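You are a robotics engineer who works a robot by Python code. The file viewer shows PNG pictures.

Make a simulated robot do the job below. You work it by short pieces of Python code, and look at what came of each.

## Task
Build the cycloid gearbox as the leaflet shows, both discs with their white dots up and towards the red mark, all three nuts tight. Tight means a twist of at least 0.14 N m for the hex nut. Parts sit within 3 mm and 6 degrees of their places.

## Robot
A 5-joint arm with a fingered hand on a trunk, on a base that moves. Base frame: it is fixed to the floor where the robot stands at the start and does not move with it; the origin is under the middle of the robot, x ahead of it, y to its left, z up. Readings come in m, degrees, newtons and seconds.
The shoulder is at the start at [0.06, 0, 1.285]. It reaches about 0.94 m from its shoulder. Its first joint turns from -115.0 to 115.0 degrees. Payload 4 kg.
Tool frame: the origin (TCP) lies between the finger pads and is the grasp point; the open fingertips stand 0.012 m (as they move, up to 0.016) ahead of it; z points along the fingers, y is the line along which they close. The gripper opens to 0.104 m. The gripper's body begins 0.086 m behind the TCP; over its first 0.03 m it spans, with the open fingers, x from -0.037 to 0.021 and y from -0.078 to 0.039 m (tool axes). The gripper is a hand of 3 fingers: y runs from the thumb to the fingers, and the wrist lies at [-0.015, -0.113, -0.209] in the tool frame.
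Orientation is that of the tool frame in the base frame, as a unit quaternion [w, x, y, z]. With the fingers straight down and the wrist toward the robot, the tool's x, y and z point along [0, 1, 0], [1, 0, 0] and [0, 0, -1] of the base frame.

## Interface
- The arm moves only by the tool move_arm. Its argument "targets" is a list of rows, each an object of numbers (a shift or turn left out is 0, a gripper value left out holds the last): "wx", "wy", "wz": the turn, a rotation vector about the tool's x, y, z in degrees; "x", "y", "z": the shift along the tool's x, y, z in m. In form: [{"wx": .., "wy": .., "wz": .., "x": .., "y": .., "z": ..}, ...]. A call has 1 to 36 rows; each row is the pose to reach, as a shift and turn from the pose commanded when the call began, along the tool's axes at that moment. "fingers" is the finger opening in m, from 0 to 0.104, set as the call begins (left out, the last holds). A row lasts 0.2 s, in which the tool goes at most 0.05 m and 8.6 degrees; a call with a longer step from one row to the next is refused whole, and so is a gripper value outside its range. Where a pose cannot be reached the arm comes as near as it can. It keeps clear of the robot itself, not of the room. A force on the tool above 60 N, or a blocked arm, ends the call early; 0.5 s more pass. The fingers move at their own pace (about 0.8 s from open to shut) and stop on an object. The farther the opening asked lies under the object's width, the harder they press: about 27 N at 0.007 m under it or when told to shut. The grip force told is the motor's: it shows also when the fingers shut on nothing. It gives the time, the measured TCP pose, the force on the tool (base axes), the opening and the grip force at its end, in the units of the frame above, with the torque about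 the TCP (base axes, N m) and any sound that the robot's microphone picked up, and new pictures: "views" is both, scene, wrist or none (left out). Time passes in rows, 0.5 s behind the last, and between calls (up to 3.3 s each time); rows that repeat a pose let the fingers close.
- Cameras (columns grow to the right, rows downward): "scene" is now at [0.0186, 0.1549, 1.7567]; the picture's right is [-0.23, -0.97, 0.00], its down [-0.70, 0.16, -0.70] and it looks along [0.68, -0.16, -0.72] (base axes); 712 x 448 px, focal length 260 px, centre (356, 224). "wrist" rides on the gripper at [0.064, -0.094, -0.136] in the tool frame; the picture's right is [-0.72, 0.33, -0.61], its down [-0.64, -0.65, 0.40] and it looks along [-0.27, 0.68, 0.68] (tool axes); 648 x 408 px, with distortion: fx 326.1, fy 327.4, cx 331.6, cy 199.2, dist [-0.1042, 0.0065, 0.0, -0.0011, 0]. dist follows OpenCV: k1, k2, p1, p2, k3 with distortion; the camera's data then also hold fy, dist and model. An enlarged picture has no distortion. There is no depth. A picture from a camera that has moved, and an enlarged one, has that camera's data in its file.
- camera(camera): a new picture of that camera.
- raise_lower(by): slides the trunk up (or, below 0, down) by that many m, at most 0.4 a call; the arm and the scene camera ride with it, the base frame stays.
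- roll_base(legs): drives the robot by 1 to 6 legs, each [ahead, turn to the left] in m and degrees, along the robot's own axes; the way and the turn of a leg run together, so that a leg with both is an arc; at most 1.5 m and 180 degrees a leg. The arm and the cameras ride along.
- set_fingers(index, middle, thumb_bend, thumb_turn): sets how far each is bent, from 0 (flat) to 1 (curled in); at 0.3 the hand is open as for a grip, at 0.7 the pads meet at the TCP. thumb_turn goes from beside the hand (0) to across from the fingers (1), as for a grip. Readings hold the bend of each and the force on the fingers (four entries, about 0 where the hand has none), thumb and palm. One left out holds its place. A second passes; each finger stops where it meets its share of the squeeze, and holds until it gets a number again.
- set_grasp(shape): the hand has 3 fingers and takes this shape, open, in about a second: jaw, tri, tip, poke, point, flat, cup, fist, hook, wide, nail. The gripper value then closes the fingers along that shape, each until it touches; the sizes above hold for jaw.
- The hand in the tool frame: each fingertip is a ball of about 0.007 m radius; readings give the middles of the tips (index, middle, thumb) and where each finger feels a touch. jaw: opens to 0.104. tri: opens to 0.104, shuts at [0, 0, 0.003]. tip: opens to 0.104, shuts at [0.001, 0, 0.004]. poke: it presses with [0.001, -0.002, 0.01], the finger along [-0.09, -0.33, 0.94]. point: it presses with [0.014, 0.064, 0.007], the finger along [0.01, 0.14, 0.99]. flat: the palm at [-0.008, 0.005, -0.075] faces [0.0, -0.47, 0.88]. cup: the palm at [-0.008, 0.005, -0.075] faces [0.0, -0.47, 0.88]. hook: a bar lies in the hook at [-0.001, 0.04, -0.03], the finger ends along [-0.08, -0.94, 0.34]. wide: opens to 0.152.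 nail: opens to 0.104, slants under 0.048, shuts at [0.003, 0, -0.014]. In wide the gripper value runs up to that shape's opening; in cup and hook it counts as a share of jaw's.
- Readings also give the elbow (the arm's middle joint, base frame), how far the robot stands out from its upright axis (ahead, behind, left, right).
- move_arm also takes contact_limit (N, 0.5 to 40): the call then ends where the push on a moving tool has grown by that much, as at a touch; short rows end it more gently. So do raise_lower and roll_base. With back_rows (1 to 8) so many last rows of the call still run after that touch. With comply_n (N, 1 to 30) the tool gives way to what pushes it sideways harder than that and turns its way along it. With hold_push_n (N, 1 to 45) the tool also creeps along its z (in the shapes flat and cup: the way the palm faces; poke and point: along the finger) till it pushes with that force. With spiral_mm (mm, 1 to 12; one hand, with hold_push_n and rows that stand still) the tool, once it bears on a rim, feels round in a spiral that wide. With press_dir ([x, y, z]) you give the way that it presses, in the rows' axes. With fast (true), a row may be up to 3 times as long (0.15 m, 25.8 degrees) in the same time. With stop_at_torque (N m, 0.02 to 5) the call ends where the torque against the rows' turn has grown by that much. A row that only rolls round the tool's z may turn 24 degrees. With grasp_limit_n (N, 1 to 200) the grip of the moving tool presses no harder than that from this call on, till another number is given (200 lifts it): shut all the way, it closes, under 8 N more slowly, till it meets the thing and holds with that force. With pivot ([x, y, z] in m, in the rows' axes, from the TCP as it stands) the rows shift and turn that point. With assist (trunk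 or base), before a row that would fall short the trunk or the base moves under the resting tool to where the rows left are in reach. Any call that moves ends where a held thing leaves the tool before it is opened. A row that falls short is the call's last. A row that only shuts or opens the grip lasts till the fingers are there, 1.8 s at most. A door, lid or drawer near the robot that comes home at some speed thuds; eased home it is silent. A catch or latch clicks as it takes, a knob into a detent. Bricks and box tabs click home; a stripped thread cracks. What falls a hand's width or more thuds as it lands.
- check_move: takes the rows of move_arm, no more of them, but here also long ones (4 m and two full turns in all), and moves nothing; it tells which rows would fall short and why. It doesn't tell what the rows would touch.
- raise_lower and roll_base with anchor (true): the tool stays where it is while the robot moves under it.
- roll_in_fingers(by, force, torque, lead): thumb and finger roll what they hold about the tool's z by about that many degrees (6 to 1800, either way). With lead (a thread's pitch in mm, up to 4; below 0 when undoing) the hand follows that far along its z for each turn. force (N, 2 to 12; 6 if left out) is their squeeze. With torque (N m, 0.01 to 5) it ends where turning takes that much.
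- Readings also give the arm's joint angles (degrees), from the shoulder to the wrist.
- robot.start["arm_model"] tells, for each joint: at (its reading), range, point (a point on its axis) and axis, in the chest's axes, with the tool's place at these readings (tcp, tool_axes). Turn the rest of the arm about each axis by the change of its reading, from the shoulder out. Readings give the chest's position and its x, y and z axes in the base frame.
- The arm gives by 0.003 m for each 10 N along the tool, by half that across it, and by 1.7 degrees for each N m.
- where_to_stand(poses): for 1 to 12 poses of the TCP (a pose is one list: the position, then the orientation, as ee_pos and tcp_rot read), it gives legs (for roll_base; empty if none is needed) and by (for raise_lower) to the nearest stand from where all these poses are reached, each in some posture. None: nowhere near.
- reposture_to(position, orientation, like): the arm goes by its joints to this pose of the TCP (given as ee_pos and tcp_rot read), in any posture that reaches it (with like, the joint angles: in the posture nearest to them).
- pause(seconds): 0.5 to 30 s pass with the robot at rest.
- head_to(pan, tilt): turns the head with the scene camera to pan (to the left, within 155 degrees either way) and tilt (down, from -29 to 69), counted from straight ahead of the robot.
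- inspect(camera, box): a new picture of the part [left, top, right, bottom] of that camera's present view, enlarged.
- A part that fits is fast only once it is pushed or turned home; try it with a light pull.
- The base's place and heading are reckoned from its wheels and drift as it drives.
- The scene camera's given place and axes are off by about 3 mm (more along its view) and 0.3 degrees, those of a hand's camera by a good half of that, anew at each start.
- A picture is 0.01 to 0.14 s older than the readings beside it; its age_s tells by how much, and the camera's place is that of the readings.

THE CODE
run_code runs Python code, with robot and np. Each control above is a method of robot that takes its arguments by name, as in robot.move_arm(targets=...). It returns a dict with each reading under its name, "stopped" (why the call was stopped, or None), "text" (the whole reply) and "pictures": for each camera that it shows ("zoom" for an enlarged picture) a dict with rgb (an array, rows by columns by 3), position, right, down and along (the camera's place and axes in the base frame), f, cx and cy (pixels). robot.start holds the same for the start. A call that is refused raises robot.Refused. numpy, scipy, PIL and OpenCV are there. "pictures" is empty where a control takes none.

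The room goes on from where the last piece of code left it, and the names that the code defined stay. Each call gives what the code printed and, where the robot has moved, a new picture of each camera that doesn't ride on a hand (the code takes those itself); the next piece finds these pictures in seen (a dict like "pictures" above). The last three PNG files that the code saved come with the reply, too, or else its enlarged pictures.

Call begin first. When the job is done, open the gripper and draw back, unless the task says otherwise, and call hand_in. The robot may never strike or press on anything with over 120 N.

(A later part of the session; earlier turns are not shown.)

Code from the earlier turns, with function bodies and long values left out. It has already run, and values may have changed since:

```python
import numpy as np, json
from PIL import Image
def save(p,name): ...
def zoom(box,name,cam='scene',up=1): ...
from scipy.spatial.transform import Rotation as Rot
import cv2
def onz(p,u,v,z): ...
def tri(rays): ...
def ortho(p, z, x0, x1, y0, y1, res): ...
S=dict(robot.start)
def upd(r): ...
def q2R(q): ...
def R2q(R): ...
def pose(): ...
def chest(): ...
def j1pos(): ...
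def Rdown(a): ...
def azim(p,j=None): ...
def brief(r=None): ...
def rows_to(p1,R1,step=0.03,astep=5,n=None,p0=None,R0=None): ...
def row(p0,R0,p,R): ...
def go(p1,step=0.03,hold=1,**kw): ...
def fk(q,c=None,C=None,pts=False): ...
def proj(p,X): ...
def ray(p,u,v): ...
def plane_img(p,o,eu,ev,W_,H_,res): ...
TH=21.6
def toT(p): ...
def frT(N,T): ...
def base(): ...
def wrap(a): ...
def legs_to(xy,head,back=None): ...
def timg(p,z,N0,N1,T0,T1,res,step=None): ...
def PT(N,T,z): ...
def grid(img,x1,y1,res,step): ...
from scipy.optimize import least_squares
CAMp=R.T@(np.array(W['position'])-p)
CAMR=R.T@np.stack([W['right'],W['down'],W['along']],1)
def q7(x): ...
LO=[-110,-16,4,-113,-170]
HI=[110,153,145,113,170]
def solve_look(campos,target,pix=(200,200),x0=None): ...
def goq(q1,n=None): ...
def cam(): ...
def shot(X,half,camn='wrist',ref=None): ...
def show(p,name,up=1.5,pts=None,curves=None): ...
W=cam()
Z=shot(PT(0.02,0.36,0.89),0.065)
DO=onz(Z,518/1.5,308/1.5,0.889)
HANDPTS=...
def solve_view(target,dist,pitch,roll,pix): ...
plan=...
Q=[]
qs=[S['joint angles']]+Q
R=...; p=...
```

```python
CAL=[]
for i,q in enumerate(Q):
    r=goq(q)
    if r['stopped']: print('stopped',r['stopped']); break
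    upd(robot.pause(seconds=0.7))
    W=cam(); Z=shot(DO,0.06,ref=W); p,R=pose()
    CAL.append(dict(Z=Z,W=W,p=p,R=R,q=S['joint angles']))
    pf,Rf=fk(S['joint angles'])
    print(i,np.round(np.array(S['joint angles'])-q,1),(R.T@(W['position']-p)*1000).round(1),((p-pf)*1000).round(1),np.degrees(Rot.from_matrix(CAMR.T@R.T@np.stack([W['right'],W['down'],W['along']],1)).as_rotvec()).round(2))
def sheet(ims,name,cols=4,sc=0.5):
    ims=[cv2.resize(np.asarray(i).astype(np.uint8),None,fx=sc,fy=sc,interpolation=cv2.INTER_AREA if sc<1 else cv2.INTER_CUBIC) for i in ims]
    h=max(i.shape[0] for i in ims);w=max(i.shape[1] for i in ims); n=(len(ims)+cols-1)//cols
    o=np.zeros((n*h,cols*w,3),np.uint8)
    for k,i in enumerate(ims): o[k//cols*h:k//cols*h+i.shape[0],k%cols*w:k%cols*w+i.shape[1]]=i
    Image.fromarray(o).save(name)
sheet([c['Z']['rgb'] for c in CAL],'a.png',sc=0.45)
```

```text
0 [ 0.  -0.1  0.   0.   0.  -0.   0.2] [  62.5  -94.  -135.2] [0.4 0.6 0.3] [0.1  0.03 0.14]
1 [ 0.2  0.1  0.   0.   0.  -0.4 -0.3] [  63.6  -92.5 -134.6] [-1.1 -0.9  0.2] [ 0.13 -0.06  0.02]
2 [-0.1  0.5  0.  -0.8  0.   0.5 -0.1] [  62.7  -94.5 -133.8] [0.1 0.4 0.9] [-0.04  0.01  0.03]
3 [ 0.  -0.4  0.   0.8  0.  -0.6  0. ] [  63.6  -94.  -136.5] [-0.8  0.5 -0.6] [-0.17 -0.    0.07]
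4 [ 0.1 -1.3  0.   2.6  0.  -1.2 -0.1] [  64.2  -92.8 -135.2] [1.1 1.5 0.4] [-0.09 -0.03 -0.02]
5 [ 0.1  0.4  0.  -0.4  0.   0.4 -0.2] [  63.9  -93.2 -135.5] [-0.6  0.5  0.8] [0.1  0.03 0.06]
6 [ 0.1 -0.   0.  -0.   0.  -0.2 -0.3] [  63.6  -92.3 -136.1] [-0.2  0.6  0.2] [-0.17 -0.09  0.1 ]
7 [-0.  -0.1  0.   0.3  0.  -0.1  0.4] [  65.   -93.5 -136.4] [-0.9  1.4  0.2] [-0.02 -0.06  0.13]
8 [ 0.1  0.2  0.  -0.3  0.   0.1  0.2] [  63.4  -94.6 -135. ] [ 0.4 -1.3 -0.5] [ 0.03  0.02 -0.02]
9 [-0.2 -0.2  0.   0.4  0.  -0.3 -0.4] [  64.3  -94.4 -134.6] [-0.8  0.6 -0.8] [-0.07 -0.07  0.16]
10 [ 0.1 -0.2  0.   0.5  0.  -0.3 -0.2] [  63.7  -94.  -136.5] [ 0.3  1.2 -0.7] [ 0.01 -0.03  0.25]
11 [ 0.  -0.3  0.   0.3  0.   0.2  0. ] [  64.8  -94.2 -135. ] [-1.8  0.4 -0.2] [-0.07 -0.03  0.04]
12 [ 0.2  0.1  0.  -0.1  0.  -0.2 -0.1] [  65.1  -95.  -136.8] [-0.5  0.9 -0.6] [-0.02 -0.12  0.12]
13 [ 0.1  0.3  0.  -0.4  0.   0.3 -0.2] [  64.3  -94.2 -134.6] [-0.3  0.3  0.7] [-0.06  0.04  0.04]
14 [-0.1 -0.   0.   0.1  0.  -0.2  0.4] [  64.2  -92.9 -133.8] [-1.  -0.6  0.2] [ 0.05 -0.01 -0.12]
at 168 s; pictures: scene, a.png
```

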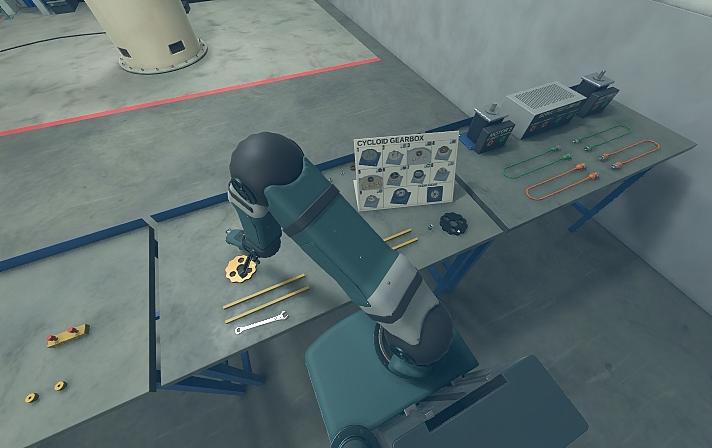

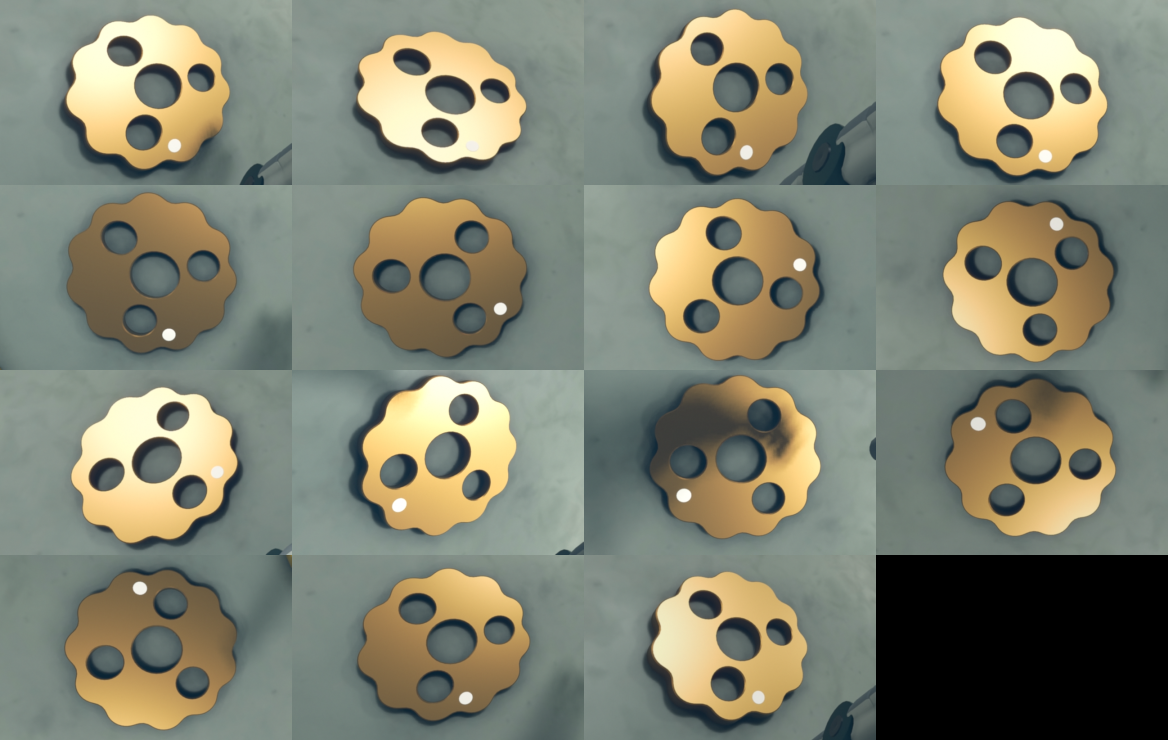

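```python
from scipy.ndimage import map_coordinates, gaussian_filter, gaussian_filter1d
def circ(c,r,n=48,a0=0,a1=360,R=None):
    a=np.radians(np.linspace(a0,a1,n)); L=np.stack([r*np.cos(a),r*np.sin(a),0*a],1)
    if R is not None: L=L@R.T
    return np.array(c)+L
def edges(p,pts,search=10,chan=None,pol=0,sig=1.0):
    """pts: ordered 3D curve (ccw seen from above). returns pixel edge points, strength. pol>0: brighter outside"""
    key=('g',sig)
    if key not in p: p[key]=gaussian_filter(np.asarray(p['rgb']).astype(float),(sig,sig,0))
    im=p[key]; uv=proj(p,pts); t=np.gradient(uv,axis=0); t/=np.linalg.norm(t,axis=1,keepdims=True)+1e-9
    nrm=np.stack([-t[:,1],t[:,0]],1)
    s=np.arange(-search,search+.01,0.5); X=uv[:,None,:]+s[None,:,None]*nrm[:,None,:]-0.5
    V=np.stack([map_coordinates(im[...,c],[X[...,1],X[...,0]],order=1,mode='nearest') for c in range(3)],-1)
    G=np.gradient(V,axis=1)
    if chan is None: g=np.linalg.norm(G,axis=-1)
    else:
        g=G@np.array(chan,float); g=np.abs(g) if pol==0 else g*pol
    g=gaussian_filter1d(g,1,axis=1)
    k=np.clip(g.argmax(1),1,len(s)-2); i=np.arange(len(k))
    a,b,c=g[i,k-1],g[i,k],g[i,k+1]; dk=np.clip(0.5*(a-c)/(a-2*b+c-1e-9),-1,1)
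    H_,W_=im.shape[:2]; ok=(uv[:,0]>2)&(uv[:,0]<W_-2)&(uv[:,1]>2)&(uv[:,1]<H_-2)
    return uv+(s[k]+dk*0.5)[:,None]*nrm, b*ok
def back(p,uv,z):
    uv=np.atleast_2d(uv); d=np.array(p['along'])+((uv[:,0]-p['cx'])/p['f'])[:,None]*np.array(p['right'])+((uv[:,1]-p['cy'])/p['f'])[:,None]*np.array(p['down'])
    o=np.array(p['position']); return o+d*((z-o[2])/d[:,2])[:,None]
def fitcirc(p,c,r,search=(14,6,3),chan=None,pol=0,fixr=False,a0=0,a1=360,n=60,mask=None):
    c=np.array(c,float)
    for se in search:
        uv,w=edges(p,circ(c,r,n,a0,a1),se,chan,pol)
        ok=w>0.2*np.median(w[w>0])
        if mask is not None: ok&=mask(uv)
        X=back(p,uv[ok],c[2])[:,:2]
        f=lambda x:(np.linalg.norm(X-x[:2],axis=1)-(r if fixr else x[2]))*1000
        s=least_squares(f,[c[0],c[1],r],loss='cauchy',f_scale=0.15 if se<5 else 0.4,x_scale=1e-3)
        c[:2]=s.x[:2]; r=r if fixr else s.x[2]
    return c,r,float(np.median(np.abs(s.fun))),uv[ok]
Z=CAL[0]['Z']
Z0=Z
guess=[]
for u,r_ in [((158/0.45,87/0.45),0.0165),((124/.45,51/.45),0.012),((201/.45,77/.45),0.011),((143/.45,132/.45),0.012),((174/.45,145/.45),0.0045)]:
    c,r_,e,_=fitcirc(Z,onz(Z,*u,0.889),r_); guess.append((c,r_)); print(toT(c).round(4),round(r_,5),round(e,3))
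show(Z,'a.png',curves=[circ(*g) for g in guess])
for cal in CAL:
    o=[]
    cal['E']=[]
    for k,(c,r_) in enumerate(guess):
        c1,r1,e,uv=fitcirc(cal['Z'],c,r_,search=(20,8,3),chan=(0,0,1) if k==4 else (1,0,-0.6),pol=0)
        cal['E'].append((uv,e)); o.append('(%5.1f %5.1f %5.2f %.2f)'%(*(c1-c)[:2]*1000,r1*1000,e))
    print(' '.join(o))
```

```text
[0.0205 0.3579] 0.01699 0.024
[0.0096 0.3901] 0.01169 0.018
[0.0538 0.3514] 0.01167 0.032
[-0.0018  0.3323] 0.01173 0.023
[0.0122 0.3148] 0.00449 0.012
( -0.0  -0.0 16.88 0.04) ( -0.0  -0.0 11.55 0.04) ( -0.0   0.0 11.57 0.04) ( -0.0   0.0 11.64 0.03) ( -0.0  -0.0  4.51 0.01)
( -0.9   0.9 16.90 0.04) ( -0.9   1.0 11.64 0.02) ( -0.9   0.9 11.58 0.03) ( -0.9   0.8 11.64 0.04) ( -0.9   1.0  4.25 0.02)
( -1.4  -1.0 16.87 0.04) ( -1.3  -1.1 11.59 0.03) ( -1.5  -1.0 11.57 0.05) ( -1.3  -0.9 11.62 0.05) ( -1.3  -0.9  4.51 0.01)
( -1.9  -1.1 16.84 0.03) ( -1.8  -1.1 11.57 0.02) ( -1.8  -1.1 11.54 0.04) ( -1.8  -1.0 11.63 0.02) ( -1.9  -1.0  4.50 0.01)
( -0.7   0.7 16.39 0.03) ( -0.4   0.5 11.23 0.06) ( -1.1   0.7 11.24 0.06) ( -0.6   0.9 11.10 0.05) ( -1.1   0.6  4.55 0.01)
( -2.0  -1.5 16.64 0.07) ( -2.0  -1.7 11.51 0.10) ( -2.2  -1.6 11.55 0.04) ( -2.0  -1.3 11.17 0.03) ( -2.3  -1.7  4.56 0.01)
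( -3.8  -2.5 16.85 0.02) ( -3.7  -2.6 11.60 0.02) ( -3.9  -2.5 11.59 0.03) ( -3.8  -2.2 11.43 0.05) ( -4.0  -2.4  4.52 0.01)
( -5.7  -0.6 16.89 0.02) ( -5.6  -0.7 11.61 0.02) ( -5.7  -0.7 11.63 0.03) ( -5.7  -0.5 11.48 0.06) (  0.5   1.4  2.53 0.25)
( -2.4  -3.6 16.81 0.05) ( -2.3  -3.7 11.56 0.03) ( -2.5  -3.6 11.53 0.05) ( -2.3  -3.4 11.58 0.02) ( -2.4  -3.3  4.42 0.01)
( -2.6   1.0 16.82 0.03) ( -2.6   1.0 11.41 0.05) ( -2.7   0.9 11.56 0.03) ( -2.7   1.2 11.62 0.03) ( -2.8   1.2  4.54 0.03)
( -2.3   3.1 16.74 0.07) ( -2.8   3.2 11.27 0.06) ( -2.5   3.1 11.59 0.03) ( -2.4   3.5 11.12 0.07) ( -2.6   3.2  4.54 0.01)
numpy/_core/fromnumeric.py:3860: RuntimeWarning: Mean of empty slice.
  return _methods._mean(a, axis=axis, dtype=dtype,
numpy/_core/_methods.py:144: RuntimeWarning: invalid value encountered in scalar divide
  ret = ret.dtype.type(ret / rcount)
( -5.8   1.0 16.85 0.03) ( -5.7   0.8 11.56 0.02) ( -2.5   1.7 14.66 0.42) ( -5.9   1.2 11.49 0.10) (38494.1 1023.4 38509.05 nan)
( -4.6   0.3 16.83 0.06) ( -4.5   0.2 11.60 0.03) ( -4.6   0.3 11.64 0.06) ( -4.6   0.6 11.25 0.06) (63259.8 -4085.1 63391.71 nan)
( -1.4  -0.9 16.86 0.04) ( -1.4  -0.9 11.62 0.02) ( -1.5  -0.8 11.58 0.03) ( -1.4  -0.6 11.37 0.09) ( -1.5  -0.9  4.55 0.01)
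( -1.4   0.7 16.87 0.03) ( -1.4   0.6 11.58 0.03) ( -1.5   0.7 11.52 0.04) ( -1.3   0.8 11.63 0.03) ( -1.3   0.8  4.48 0.01)
at 168 s; pictures: a.png
```

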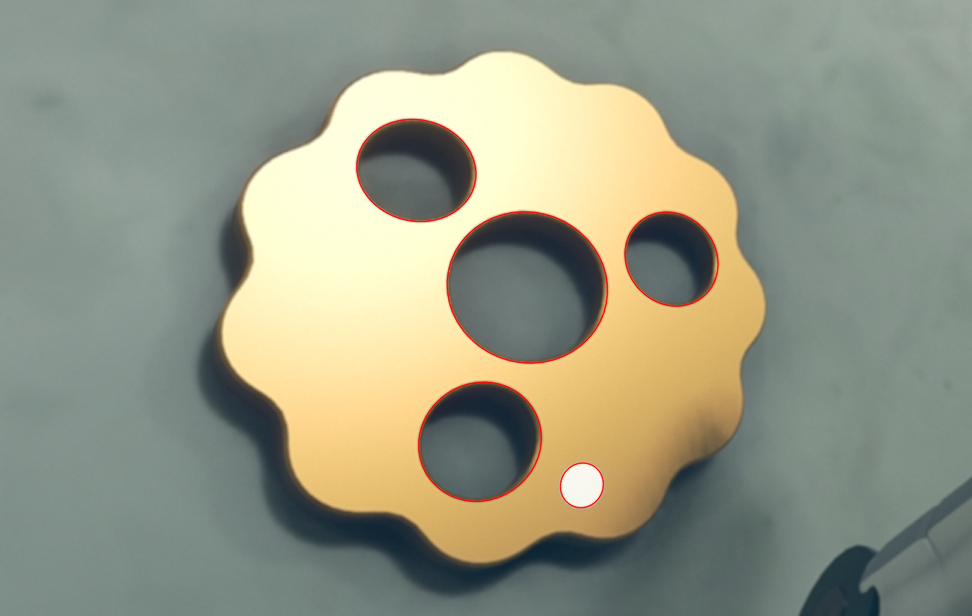

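```python
def camR(p): 
    M=np.stack([p['right'],p['down'],p['along']],1); U,_,Vt=np.linalg.svd(M); return U@Vt
obs=[]
for cal in CAL:
    Z=cal['Z']; o=[]
    for k in (0,1):
        X=back(Z,cal['E'][k][0],0.889)[:,:2]
        s=least_squares(lambda x:(np.linalg.norm(X-x[:2],axis=1)-x[2])*1000,[*X.mean(0),0.015],loss='cauchy',f_scale=0.15,x_scale=1e-3)
        d=camR(Z).T@(np.r_[s.x[:2],0.889]-Z['position']); o.append(d/np.linalg.norm(d))
    obs.append(o)
def poses(mode):
    out=[]
    for cal in CAL:
        if mode=='cam': out.append((np.array(cal['Z']['position']),camR(cal['Z'])))
        elif mode=='tcp': out.append((cal['p']+cal['R']@CAMp,cal['R']@CAMR))
        elif mode=='fk': p,R=fk(cal['q']); out.append((p+R@CAMp,R@CAMR))
    return out
for mode in ('cam','tcp','fk'):
    PP=poses(mode)
    def f(x):
        res=[]
        for (c,Rc),o in zip(PP,obs):
            c2=c+Rc@x[:3]; R2=Rc@Rot.from_rotvec(x[3:6]).as_matrix()
            for k in (0,1):
                X=np.r_[x[6+2*k:8+2*k],x[10]]; v=R2.T@(X-c2); res+=list((v-o[k]*np.linalg.norm(v))[:2]*1000)
        return np.r_[res,x[:3]*1000/2*0.3,np.degrees(x[3:6])/0.2*0.3]
    s=least_squares(f,np.r_[np.zeros(6),guess[0][0][:2],guess[1][0][:2],0.889],x_scale=1e-3)
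    print(mode,'rms',np.sqrt(np.mean(s.fun[:-6]**2)).round(3),(s.x[:3]*1000).round(2),np.degrees(s.x[3:6]).round(3),s.x[6:].round(4))
    if mode=='cam': XC=s.x.copy(); print(s.fun[:-6].reshape(-1,4).round(2))
```

```text
cam rms 0.601 [-3.19  1.05  0.07] [0.198 0.114 0.019] [0.5039 0.2804 0.4819 0.3061 0.8882]
[[-1.01  0.06 -1.02  0.04]
 [-0.33  0.92 -0.37  1.  ]
 [ 0.   -0.46 -0.02 -0.48]
 [ 0.77 -0.98  0.8  -0.85]
 [-0.22  0.6  -0.36  0.47]
 [ 0.31 -0.07  0.23 -0.19]
 [-0.04 -0.22 -0.03 -0.16]
 [ 0.2  -0.76  0.21 -0.77]
 [-1.02 -0.24 -0.98 -0.2 ]
 [ 0.74  0.02  0.69 -0.05]
 [-0.86  0.12 -0.83  0.66]
 [-0.01  0.89  0.06  0.86]
 [ 1.09 -0.25  1.13 -0.27]
 [ 0.08 -0.68  0.07 -0.71]
 [ 0.33  0.94  0.2   0.86]]
tcp rms 0.513 [-1.99 -1.86 -2.26] [-0.162 -0.005  0.151] [0.5034 0.2808 0.4813 0.3069 0.8883]
fk rms 0.292 [-1.63 -2.2  -1.79] [-0.086 -0.037 -0.33 ] [0.5037 0.2797 0.4815 0.3053 0.8918]
at 168 s; pictures: none, as the robot has not moved
```

```python
obs=[]
for cal in CAL:
    Z=cal['Z']; o=[]
    sh=None
    for k,(c,r_) in enumerate(guess):
        c=c+(0 if sh is None else sh)
        c1,r1,e,uv=fitcirc(Z,c,r_,search=(20,8,3) if k==0 else (5,3),chan=(0,0,1) if k==4 else (1,0,-0.6))
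        if k==0: sh=c1-c
        d=camR(Z).T@(c1-Z['position']); o.append((d/np.linalg.norm(d),0.03+2*e+(abs(r1-r_)*1000)*0.3))
    obs.append(o)
Pc,Pt,Pf=poses('cam'),poses('tcp'),poses('fk')
tools=[]
for cal in CAL: tools.append(fk(cal['q']))
n=len(CAL)
def f(x):
    cp=CAMp+x[:3]; cR=CAMR@Rot.from_rotvec(x[3:6]).as_matrix(); res=[]; pri=[]
    for i,cal in enumerate(CAL):
        dx=x[17+6*i:23+6*i]; pf,Rf=tools[i]
        p=pf+dx[:3]; R=Rot.from_rotvec(dx[3:]).as_matrix()@Rf
        for k in range(5):
            X=np.r_[x[6+2*k:8+2*k],x[16]]; v=(R@cR).T@(X-p-R@cp); res+=list((v-obs[i][k][0]*np.linalg.norm(v))[:2]*1000/obs[i][k][1])
        pri+=list(dx[:3]*1000/0.35)+list(np.degrees(dx[3:])/0.05)+list((p-cal['p'])*1000/0.5)+list(np.degrees(Rot.from_matrix(R@cal['R'].T).as_rotvec())/0.1)
    return np.r_[res,pri,x[:3]*1000/2.5,np.degrees(x[3:6])/0.25]
x0=np.r_[np.zeros(6),np.concatenate([g[0][:2] for g in guess]),0.889,np.zeros(6*n)]
s=least_squares(f,x0,x_scale=1e-3); x=s.x
cov=np.linalg.inv(s.jac.T@s.jac); sd=np.sqrt(np.diag(cov))
print('cam dp',(x[:3]*1000).round(2),(sd[:3]*1000).round(2),'dR',np.degrees(x[3:6]).round(3),np.degrees(sd[3:6]).round(3),'z',x[16].round(4),sd[16].round(4))
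print(np.sqrt(np.mean(s.fun[:n*10]**2)),s.fun[n*10:-6].reshape(n,12).std(0).round(2))
CP=CAMp+x[:3]; CR=CAMR@Rot.from_rotvec(x[3:6]).as_matrix(); print(CP)
HO=x[6:16].reshape(5,2); 
for k in range(1,5): d=HO[k]-HO[0]; print(np.linalg.norm(d).round(5),(np.degrees(np.arctan2(d[1],d[0]))-TH).round(2))
def toolcam(p,W):
    """copy of picture p with the camera pose in the tool frame (calibrated)"""
    dR=camR(W).T@camR(p); M=CR@dR; q=dict(p); q.update(position=CP.copy(),right=M[:,0],down=M[:,1],along=M[:,2]); return q
W=cam(); Zt=robot.inspect(camera='wrist',box=[300,150,430,230])['pictures']['zoom']; Zu=robot.inspect(camera='wrist',box=[220,330,350,408])['pictures']['zoom']
print(camR(W).T@camR(Zt))
def ballcurve(c,r):
    d=c-CP; d/=np.linalg.norm(d); a=np.cross(d,[1,0,0]);a/=np.linalg.norm(a); return circ(c,r,R=np.stack([a,np.cross(d,a),d],1))
ft=np.array(S['fingertips'])
show(toolcam(Zt,W),'a.png',pts=ft,curves=[ballcurve(c,0.007) for c in ft]); show(toolcam(Zu,W),'b.png',pts=ft,curves=[ballcurve(c,0.007) for c in ft])
```

```text
cam dp [ 2.98 -1.75 -1.25] [0.47 0.56 0.55] dR [ 0.019  0.07  -0.055] [0.094 0.092 0.096] z 0.8908 0.0003
0.4618717180915349 [0.82 0.9  1.03 0.47 0.49 0.3  1.25 1.11 0.9  0.54 0.53 0.61]
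[ 0.06620577 -0.09616058 -0.13637518]
0.03398 108.97
0.03396 -11.05
0.03395 -131.06
0.04393 -100.92
[[ 1.00000000e+00 -3.09289366e-16 -3.34707173e-16]
 [-3.09289366e-16  1.00000000e+00  1.82567014e-16]
 [-3.34707173e-16  1.82567014e-16  1.00000000e+00]]
at 168 s; pictures: a.png, b.png
```

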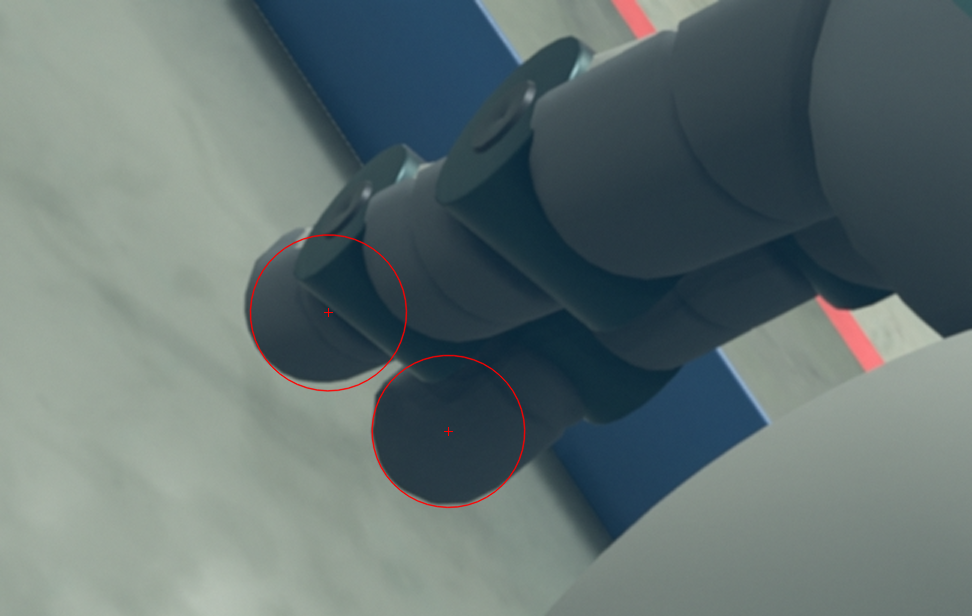

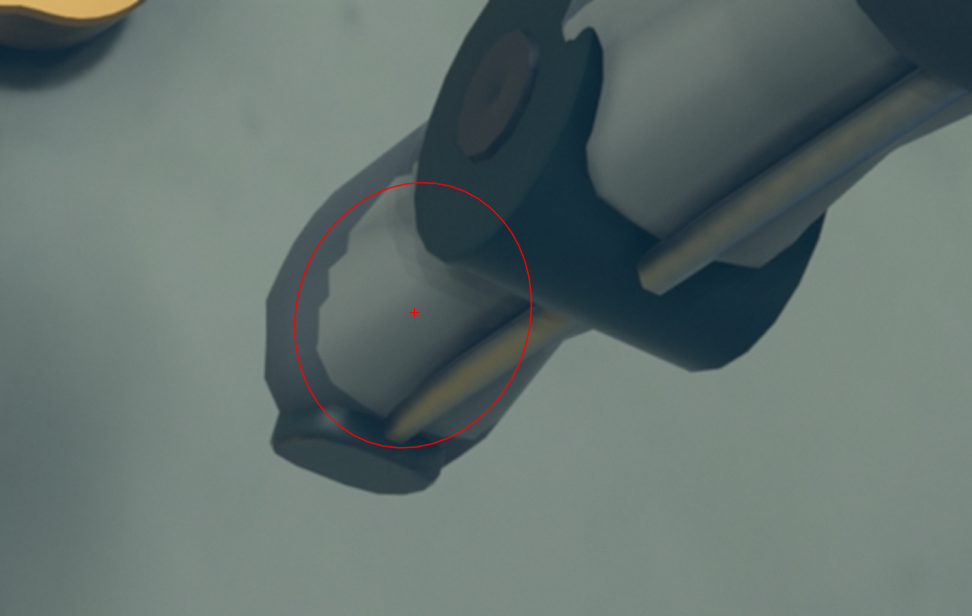

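```python
LOG=[]
def upd(r):
    for k,v in r.items():
        if k!='pictures': S[k]=v
    LOG.append({k:S[k] for k in ('clock','joint angles','chest position','chest axes','ee_pos','tcp_rot','wrist_force','torque','robot x, y, heading')})
    return r
def chest():
    C=np.array(S['chest axes'],float).T; U,_,Vt=np.linalg.svd(C); return np.array(S['chest position'],float),U@Vt
def fused():
    p,R=pose(); pf,Rf=fk(S['joint angles'])
    return 0.6*pf+0.4*p, Rot.from_rotvec(0.3*Rot.from_matrix(R@Rf.T).as_rotvec()).as_matrix()@Rf
def fix(pic):
    p,R=fused(); M=R@CR; q=dict(pic); q.update(position=p+R@CP,right=M[:,0],down=M[:,1],along=M[:,2],tp=p,tR=R); return q
def cam(): return fix(robot.camera(camera='wrist')['pictures']['wrist'])
WI={k:W[k] for k in ('f','fy','cx','cy','dist')}
def shot(X,half):
    ref=fix(WI); uv=proj(ref,X); H_,W_=408,648
    d=(np.array(X)-ref['position'])@np.array(ref['along']); h=half*ref['f']/d; w=h*W_/H_
    w=min(w,W_/2);h=min(h,H_/2)
    u=np.clip(uv[0],w,W_-w); v=np.clip(uv[1],h,H_-h)
    return fix(robot.inspect(camera='wrist',box=[float(u-w),float(v-h),float(u+w),float(v+h)])['pictures']['zoom'])
def sshot(X,half):
    ref=robot.camera(camera='scene')['pictures']['scene']; uv=proj(ref,X); H_,W_=448,712
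    d=(np.array(X)-ref['position'])@np.array(ref['along']); h=half*ref['f']/d; w=h*W_/H_
    u=np.clip(uv[0],w,W_-w); v=np.clip(uv[1],h,H_-h)
    return robot.inspect(camera='scene',box=[float(u-w),float(v-h),float(u+w),float(v+h)])['pictures']['zoom']
def settle(): upd(robot.pause(seconds=0.5))
r=go(PT(0.0,0.2,1.08))
GV=[]
for N,T,z in [(0.03,-0.03,1.03),(-0.04,-0.04,1.0),(0.06,0.02,1.06)]:
    r=go(PT(0,0,1.06)); r=go(PT(N,T,z),hold=3); settle(); brief(); print(S['chest position'],S['chest axes'],S['robot x, y, heading'])
    GV.append((shot(PT(0,0,0.95),0.045),shot(PT(0,0,0.93),0.09)))
for g,nm in zip(GV,'abc'): show(g[0],nm+'.png')
```

```text
t173 p [ 0.6604 -0.0782  1.03  ] yaw 16.10 z [-0.002 -0.003 -1.   ] F [-0.2, 0.5, 0.7] T [0.0, 0.0, -0.01] open 0.1037 gf 0.1 stop None
[0.1091, -0.2586, 1.3161] [[0.9283, 0.3717, 0.0], [-0.3717, 0.9283, -0.0001], [0.0, 0.0001, 1.0]] [0.1081, -0.2582, 21.7]
t176 p [ 0.5975 -0.1103  0.9984] yaw 13.97 z [ 0.001  0.004 -1.   ] F [-0.4, -0.1, 0.6] T [0.01, -0.02, -0.02] open 0.1037 gf 0.1 stop None
[0.1091, -0.2586, 1.3161] [[0.9283, 0.3717, 0.0], [-0.3717, 0.9283, 0.0], [0.0, 0.0, 1.0]] [0.1081, -0.2582, 21.7]
t179 p [ 0.6662 -0.0212  1.0597] yaw 21.51 z [-0.004  0.001 -1.   ] F [0.6, 0.6, -0.2] T [-0.01, 0.01, -0.02] open 0.1037 gf 0.1 stop None
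[0.1091, -0.2585, 1.3161] [[0.9283, 0.3717, -0.0001], [-0.3717, 0.9283, -0.0001], [0.0001, 0.0001, 1.0]] [0.1081, -0.2582, 21.7]
at 179 s; pictures: scene, a.png, b.png, c.png
```

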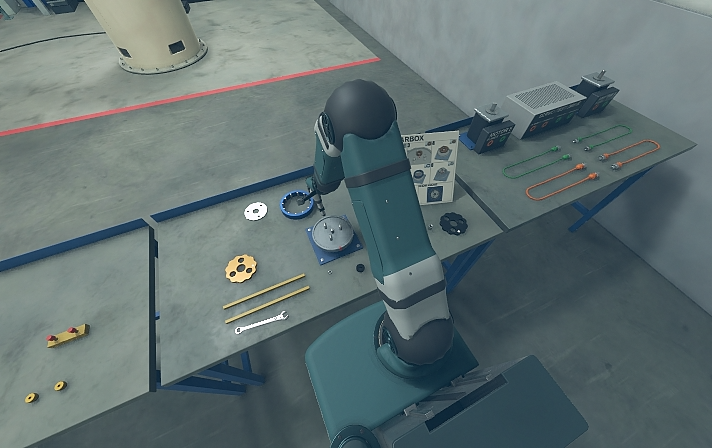

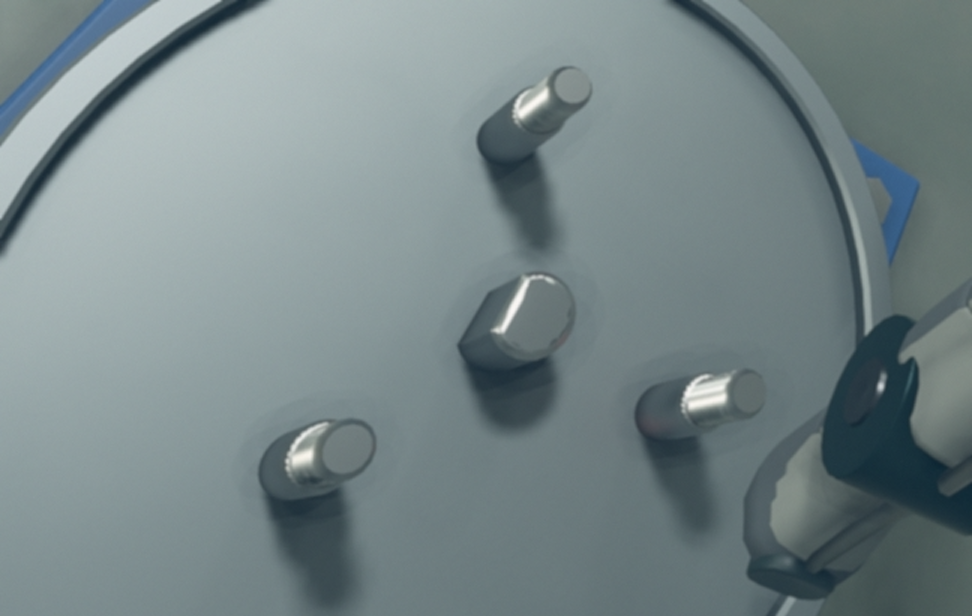

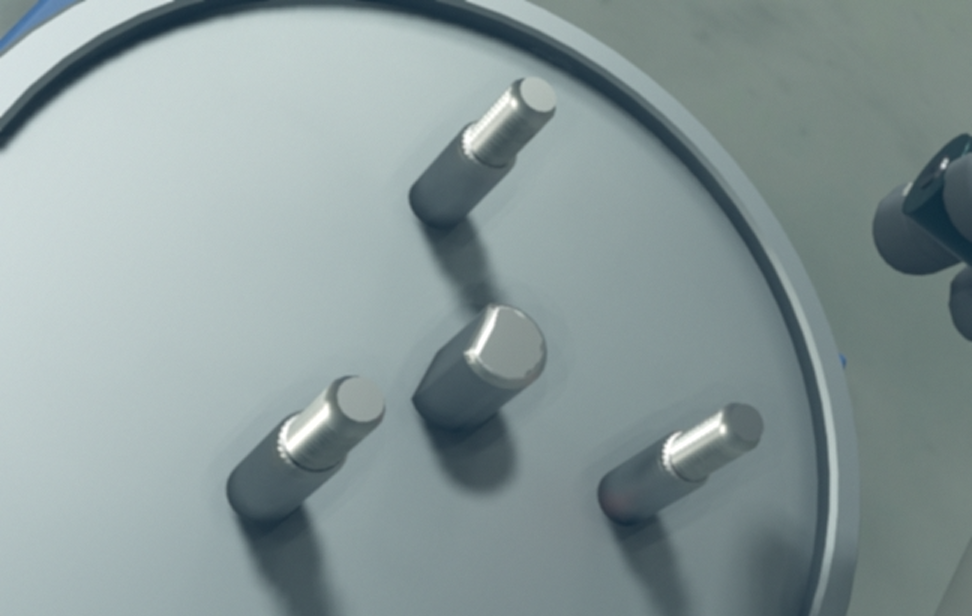

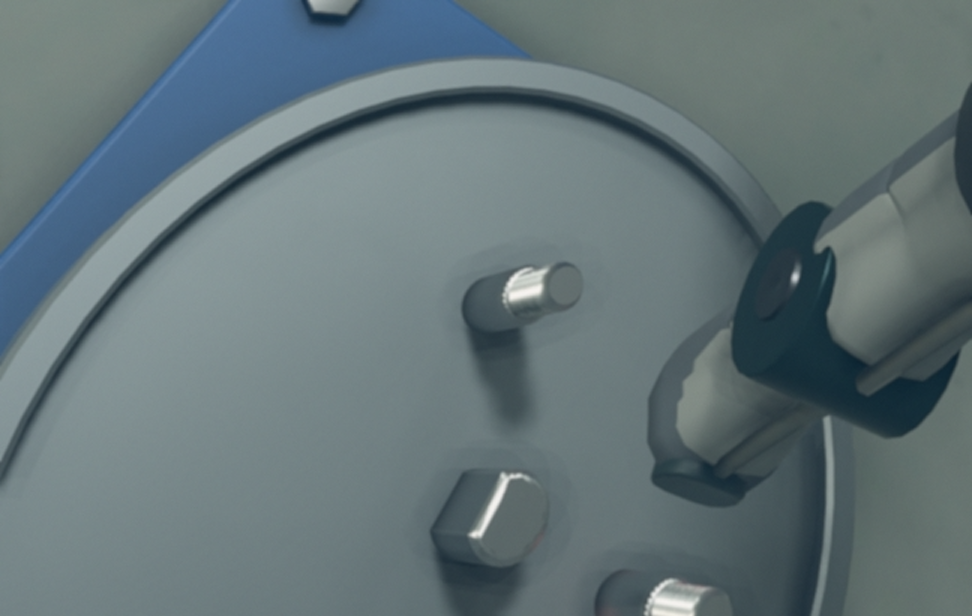

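```python
def T3(X): return np.r_[toT(X),X[2]].round(4)
ob={'A':[(571,86),(537.5,95),(565.5,285)],'B':[(349,448),(360,399),None],'C':[(747,393),(742.5,425),None]}
ST={}
for k,v in ob.items():
    X,e=tri([ray(GV[i][0],u[0]/1.5,u[1]/1.5) for i,u in enumerate(v) if u]); ST[k]=X; print(k,T3(X),np.round(e,5))
for z in (0.962,0.966,0.970):
    P=[onz(GV[1][0],v[1][0]/1.5,v[1][1]/1.5,z) for v in ob.values()]; c=np.mean(P,0)
    print(z,T3(c),[np.linalg.norm(p-c).round(5) for p in P],[(np.degrees(np.arctan2(*(p-c)[[1,0]]))-TH).round(2) for p in P])
# stud feet
ft_={'A':[(506,139),(438,199),(489,307)],'B':[(293,469),(261,489),None],'C':[(665,411),(628,493),None]}
for k,v in ft_.items():
    X,e=tri([ray(GV[i][0],u[0]/1.5,u[1]/1.5) for i,u in enumerate(v) if u]); print(k,T3(X),np.round(e,5))
X,e=tri([ray(GV[i][0],u[0]/1.5,u[1]/1.5) for i,u in enumerate([(498,333),(473,359),(474,535)])]);print('Dcorner',T3(X),e)
show(GV[0][1],'a.png');show(GV[1][1],'b.png')
```

```text
A [0.0246 0.0133 0.9671] [0.00064 0.00027 0.00044]
B [-0.0334  0.0131  0.9649] [0.00041 0.00041]
C [-0.0038 -0.0388  0.9638] [0.00033 0.00033]
0.962 [-0.0019 -0.0045  0.962 ] [np.float64(0.03523), np.float64(0.03479), np.float64(0.03483)] [np.float64(29.34), np.float64(149.67), np.float64(-91.13)]
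0.966 [-0.0047 -0.0035  0.966 ] [np.float64(0.03441), np.float64(0.03398), np.float64(0.03403)] [np.float64(29.34), np.float64(149.67), np.float64(-91.13)]
0.97 [-0.0076 -0.0025  0.97  ] [np.float64(0.0336), np.float64(0.03318), np.float64(0.03323)] [np.float64(29.34), np.float64(149.67), np.float64(-91.13)]
A [0.0238 0.0134 0.932 ] [0.00098 0.00057 0.0006 ]
B [-0.0346  0.0135  0.9297] [0.00048 0.00048]
C [-0.0039 -0.0388  0.9291] [0.00048 0.00048]
Dcorner [-9.500e-03 -3.000e-04  9.484e-01] [0.0006245922234518402, 5.393456029194209e-05, 0.0005774565805422083]
at 179 s; pictures: a.png, b.png
```

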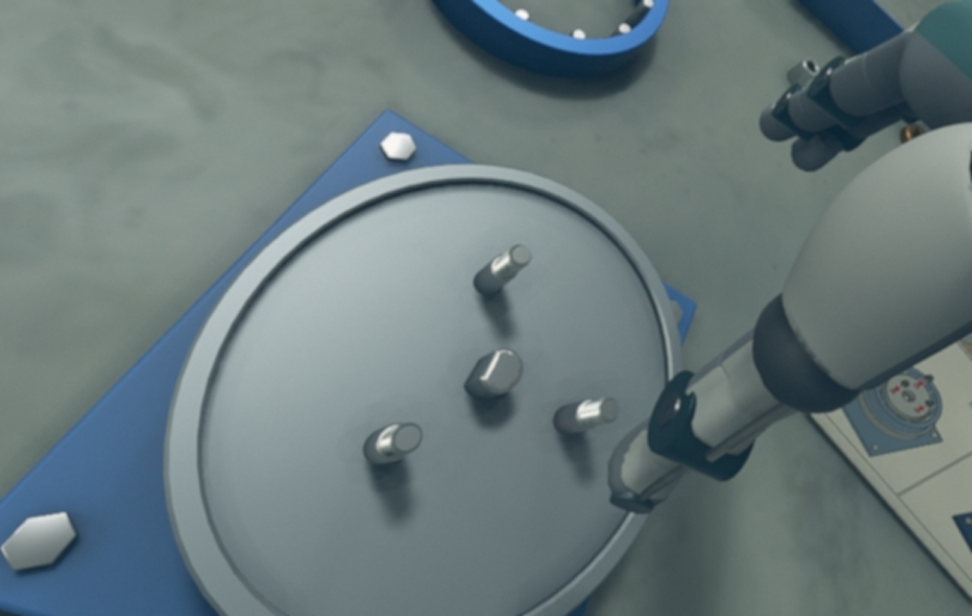

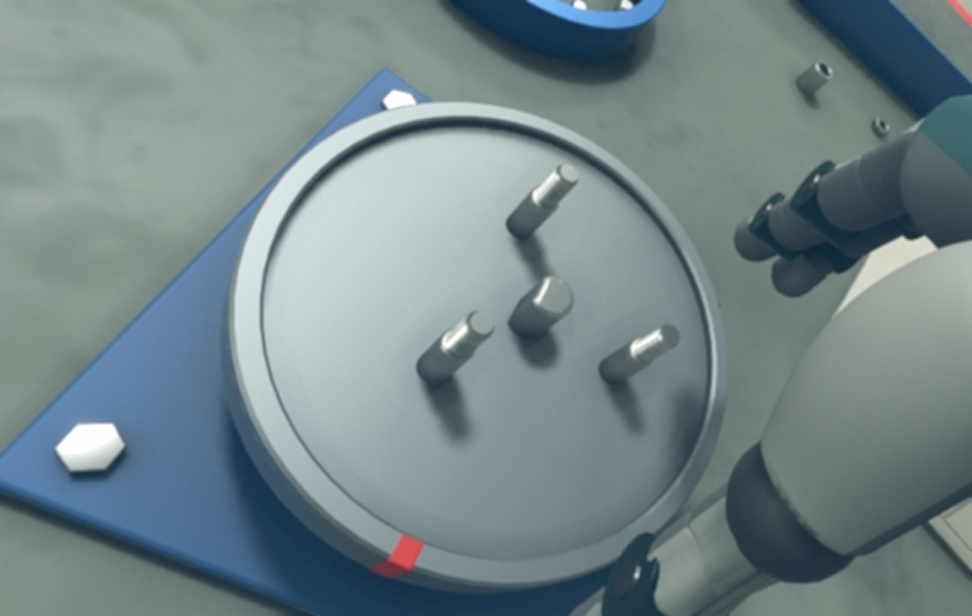

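```python
GC=PT(-0.0047,-0.0035,0)[:2]; GA=TH-0.7
def GP(r,a,z): a=np.radians(a+GA); return np.r_[GC+r*np.array([np.cos(a),np.sin(a)]),z]
SA={'A':30,'B':150,'C':-90}
cv=[]
for a in SA.values():
    cv+=[circ(GP(0.034,a,0.966),0.003),circ(GP(0.034,a,0.931),0.005),circ(GP(0.034,a,0.950),0.005)]
cv+=[circ(GP(0,0,0.931),0.007),circ(GP(0,0,0.9485),0.007)]
show(GV[1][0],'a.png',curves=cv,up=2)
for g in GV[:2]:
  for z,r0 in ((0.935,0.075),(0.935,0.0815)):
    c,r_,e,_=fitcirc(g[1],GP(0,0,z),r0,search=(6,4,3)); print(T3(c),round(r_,5),round(e,3))
show(GV[1][1],'b.png',curves=[circ(GP(0,0,0.935),0.075,n=100),circ(GP(0,0,0.935),0.0815,n=100)],pts=[GP(0.078,180,0.935)],up=2)
```

```text
[-0.0046 -0.0034  0.935 ] 0.0732 0.127
[-0.0046 -0.004   0.935 ] 0.07929 0.096
[-0.0063 -0.0026  0.935 ] 0.07292 0.146
[-0.0055 -0.0034  0.935 ] 0.07916 0.054
at 179 s; pictures: a.png, b.png
```

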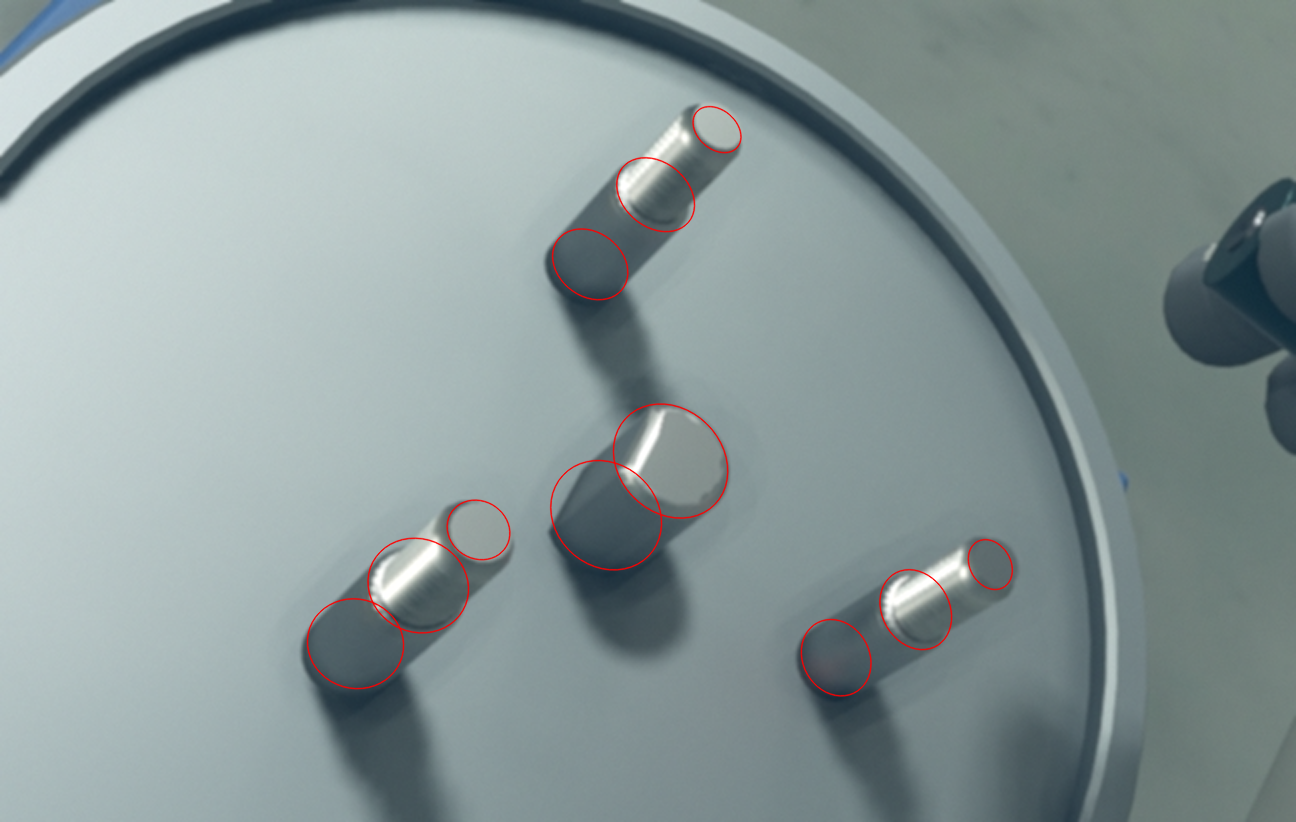

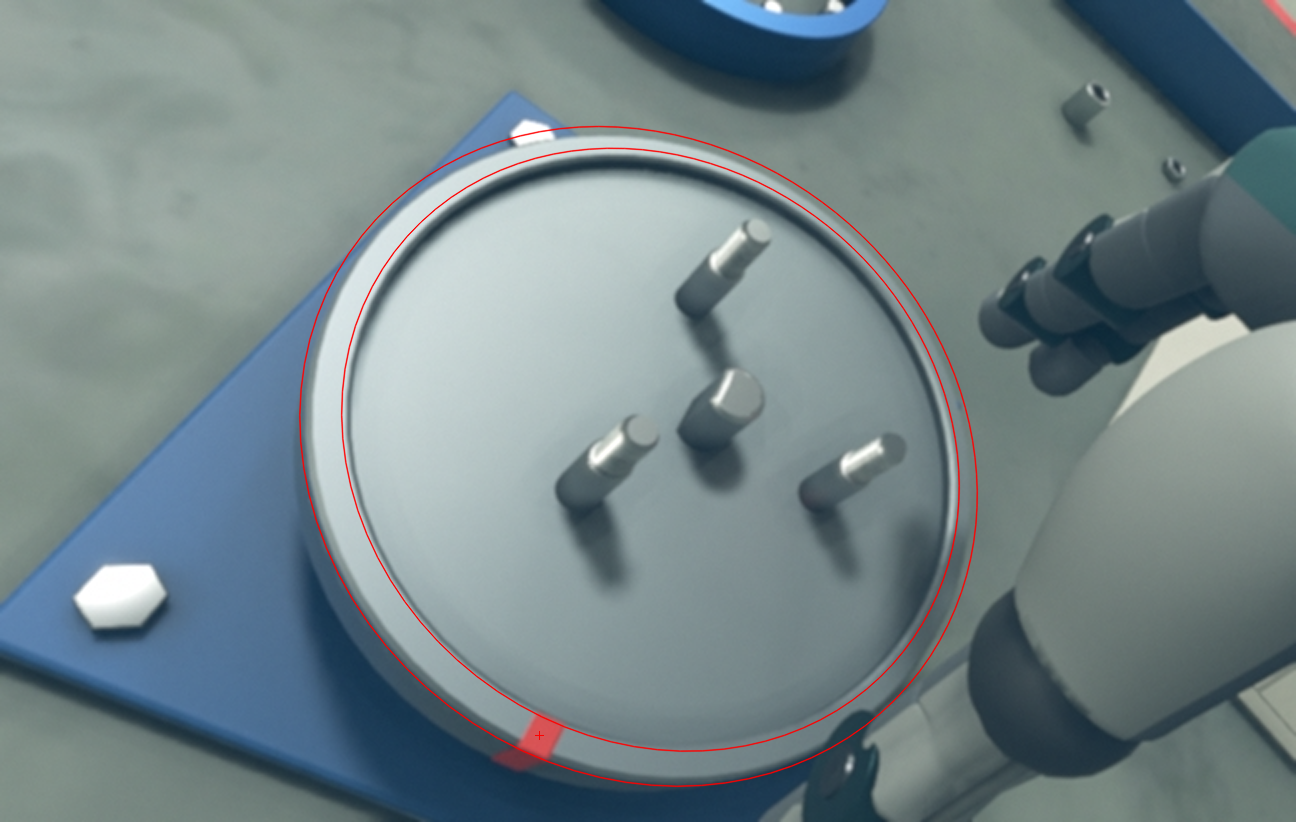

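```python
def still(n=3,**kw): return upd(robot.move_arm(targets=[dict(x=0.0)]*n,**kw))
r=go(PT(-0.05,0.15,1.08))
ims=[];TIPS={}
for sh,ops in [('tip',(0.05,0.032,0.014)),('tri',(0.05,0.032,0.014)),('nail',(0.048,0.032,0.014)),('wide',(0.152,0.13,0.112))]:
    upd(robot.set_grasp(shape=sh))
    for o in ops:
        still(4,fingers=o); TIPS[sh,o]=np.array(S['fingertips']); print(sh,o,S['opening'],S['bend'],S['fingertips'])
        ims.append(robot.camera(camera='wrist')['pictures']['wrist']['rgb'][100:408,170:520])
sheet(ims,'a.png',cols=3,sc=0.9)
```

```text
tip 0.05 0.0486 [0.5, 0.93, 0.52, 1.0] [[0.0003, 0.0321, 0.0042], [-0.0087, -0.0038, -0.0477], [0.0001, -0.0334, 0.0033]]
tip 0.032 0.0298 [0.57, 0.93, 0.58, 1.0] [[-0.0002, 0.0227, 0.0041], [-0.0087, -0.0038, -0.0477], [0.0005, -0.0234, 0.0033]]
tip 0.014 0.0134 [0.64, 0.93, 0.65, 1.0] [[0.0012, 0.0141, 0.004], [-0.0087, -0.0038, -0.0477], [0.0008, -0.0158, 0.0027]]
tri 0.05 0.0496 [0.5, 0.51, 0.51, 1.0] [[0.0085, 0.0319, 0.0041], [-0.009, 0.0321, 0.0045], [-0.0006, -0.033, 0.0032]]
tri 0.032 0.0313 [0.58, 0.58, 0.59, 1.0] [[0.0083, 0.0233, 0.0035], [-0.0091, 0.0233, 0.0035], [0.0003, -0.0241, 0.0025]]
tri 0.014 0.0115 [0.63, 0.65, 0.66, 1.0] [[0.0096, 0.015, 0.0038], [-0.0091, 0.0139, 0.005], [0.0001, -0.0145, 0.0032]]
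nail 0.048 0.0482 [0.6, 0.93, 0.38, 1.0] [[0.0023, 0.0323, -0.014], [-0.0092, -0.0046, -0.0469], [0.0021, -0.0312, -0.0141]]
nail 0.032 0.0313 [0.7, 0.93, 0.5, 1.0] [[0.002, 0.0231, -0.0143], [-0.0092, -0.0046, -0.0469], [0.0024, -0.0224, -0.015]]
nail 0.014 0.0136 [0.73, 0.93, 0.5, 1.0] [[0.0026, 0.013, -0.0139], [-0.0092, -0.0046, -0.0469], [0.0029, -0.0151, -0.0152]]
wide 0.152 0.152 [0.15, 0.16, 0.0, 1.0] [[0.0063, 0.0823, -0.0155], [-0.0112, 0.0829, -0.0127], [0.0005, -0.0824, -0.0152]]
wide 0.13 0.1291 [0.22, 0.23, 0.0, 1.0] [[0.0069, 0.0725, -0.0051], [-0.0115, 0.0721, -0.0035], [-0.0001, -0.0718, -0.0067]]
wide 0.112 0.1131 [0.29, 0.28, 0.19, 0.97] [[0.0068, 0.0624, -0.0002], [-0.0119, 0.0629, 0.0012], [-0.0006, -0.0633, 0.0002]]
at 205 s; pictures: scene, a.png
```

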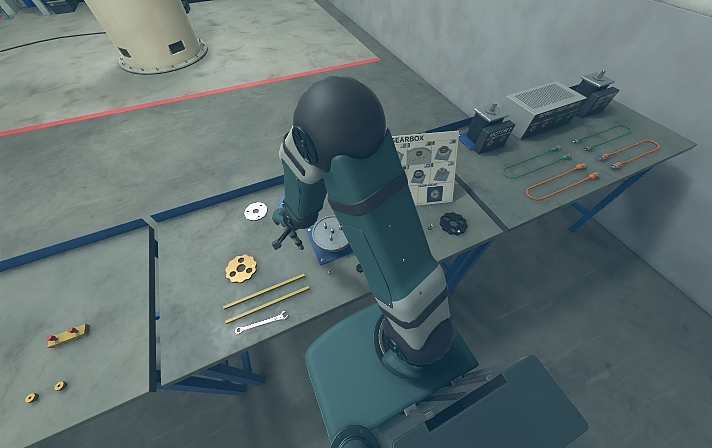

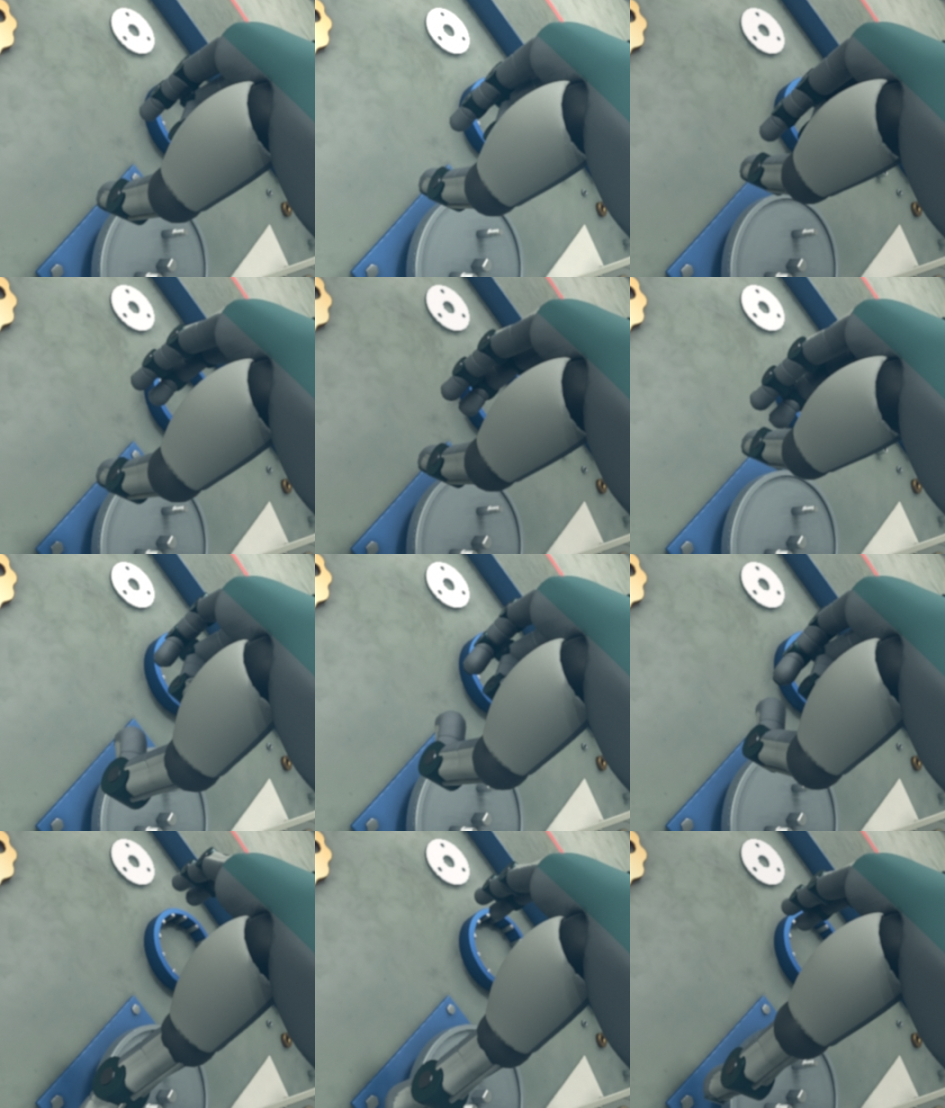

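```python
upd(robot.set_grasp(shape='tip'))
r=go(PT(-0.13,-0.1,1.06),fingers=0.05)
r=go(PT(-0.135,-0.37,0.97),hold=3); settle(); brief()
X=PT(-0.122,-0.39,0.89)
Z1=shot(X,0.025); show(Z1,'a.png'); show(cam(),'c.png')
r=go(PT(-0.15,-0.37,0.925),hold=3); settle(); brief()
Z2=shot(X,0.025); show(Z2,'b.png')
```

```text
t212 p [ 0.6304 -0.4528  0.97  ] yaw -26.91 z [-0.002  0.003 -1.   ] F [-0.2, 0.2, 0.3] T [-0.01, 0.01, 0.0] open 0.0493 gf 0.0 stop None
t214 p [ 0.615  -0.4595  0.9247] yaw -27.90 z [-0.005  0.001 -1.   ] F [0.2, 0.4, 0.1] T [-0.03, 0.01, 0.03] open 0.0492 gf 0.0 stop None
at 214 s; pictures: scene, a.png, c.png, b.png
```

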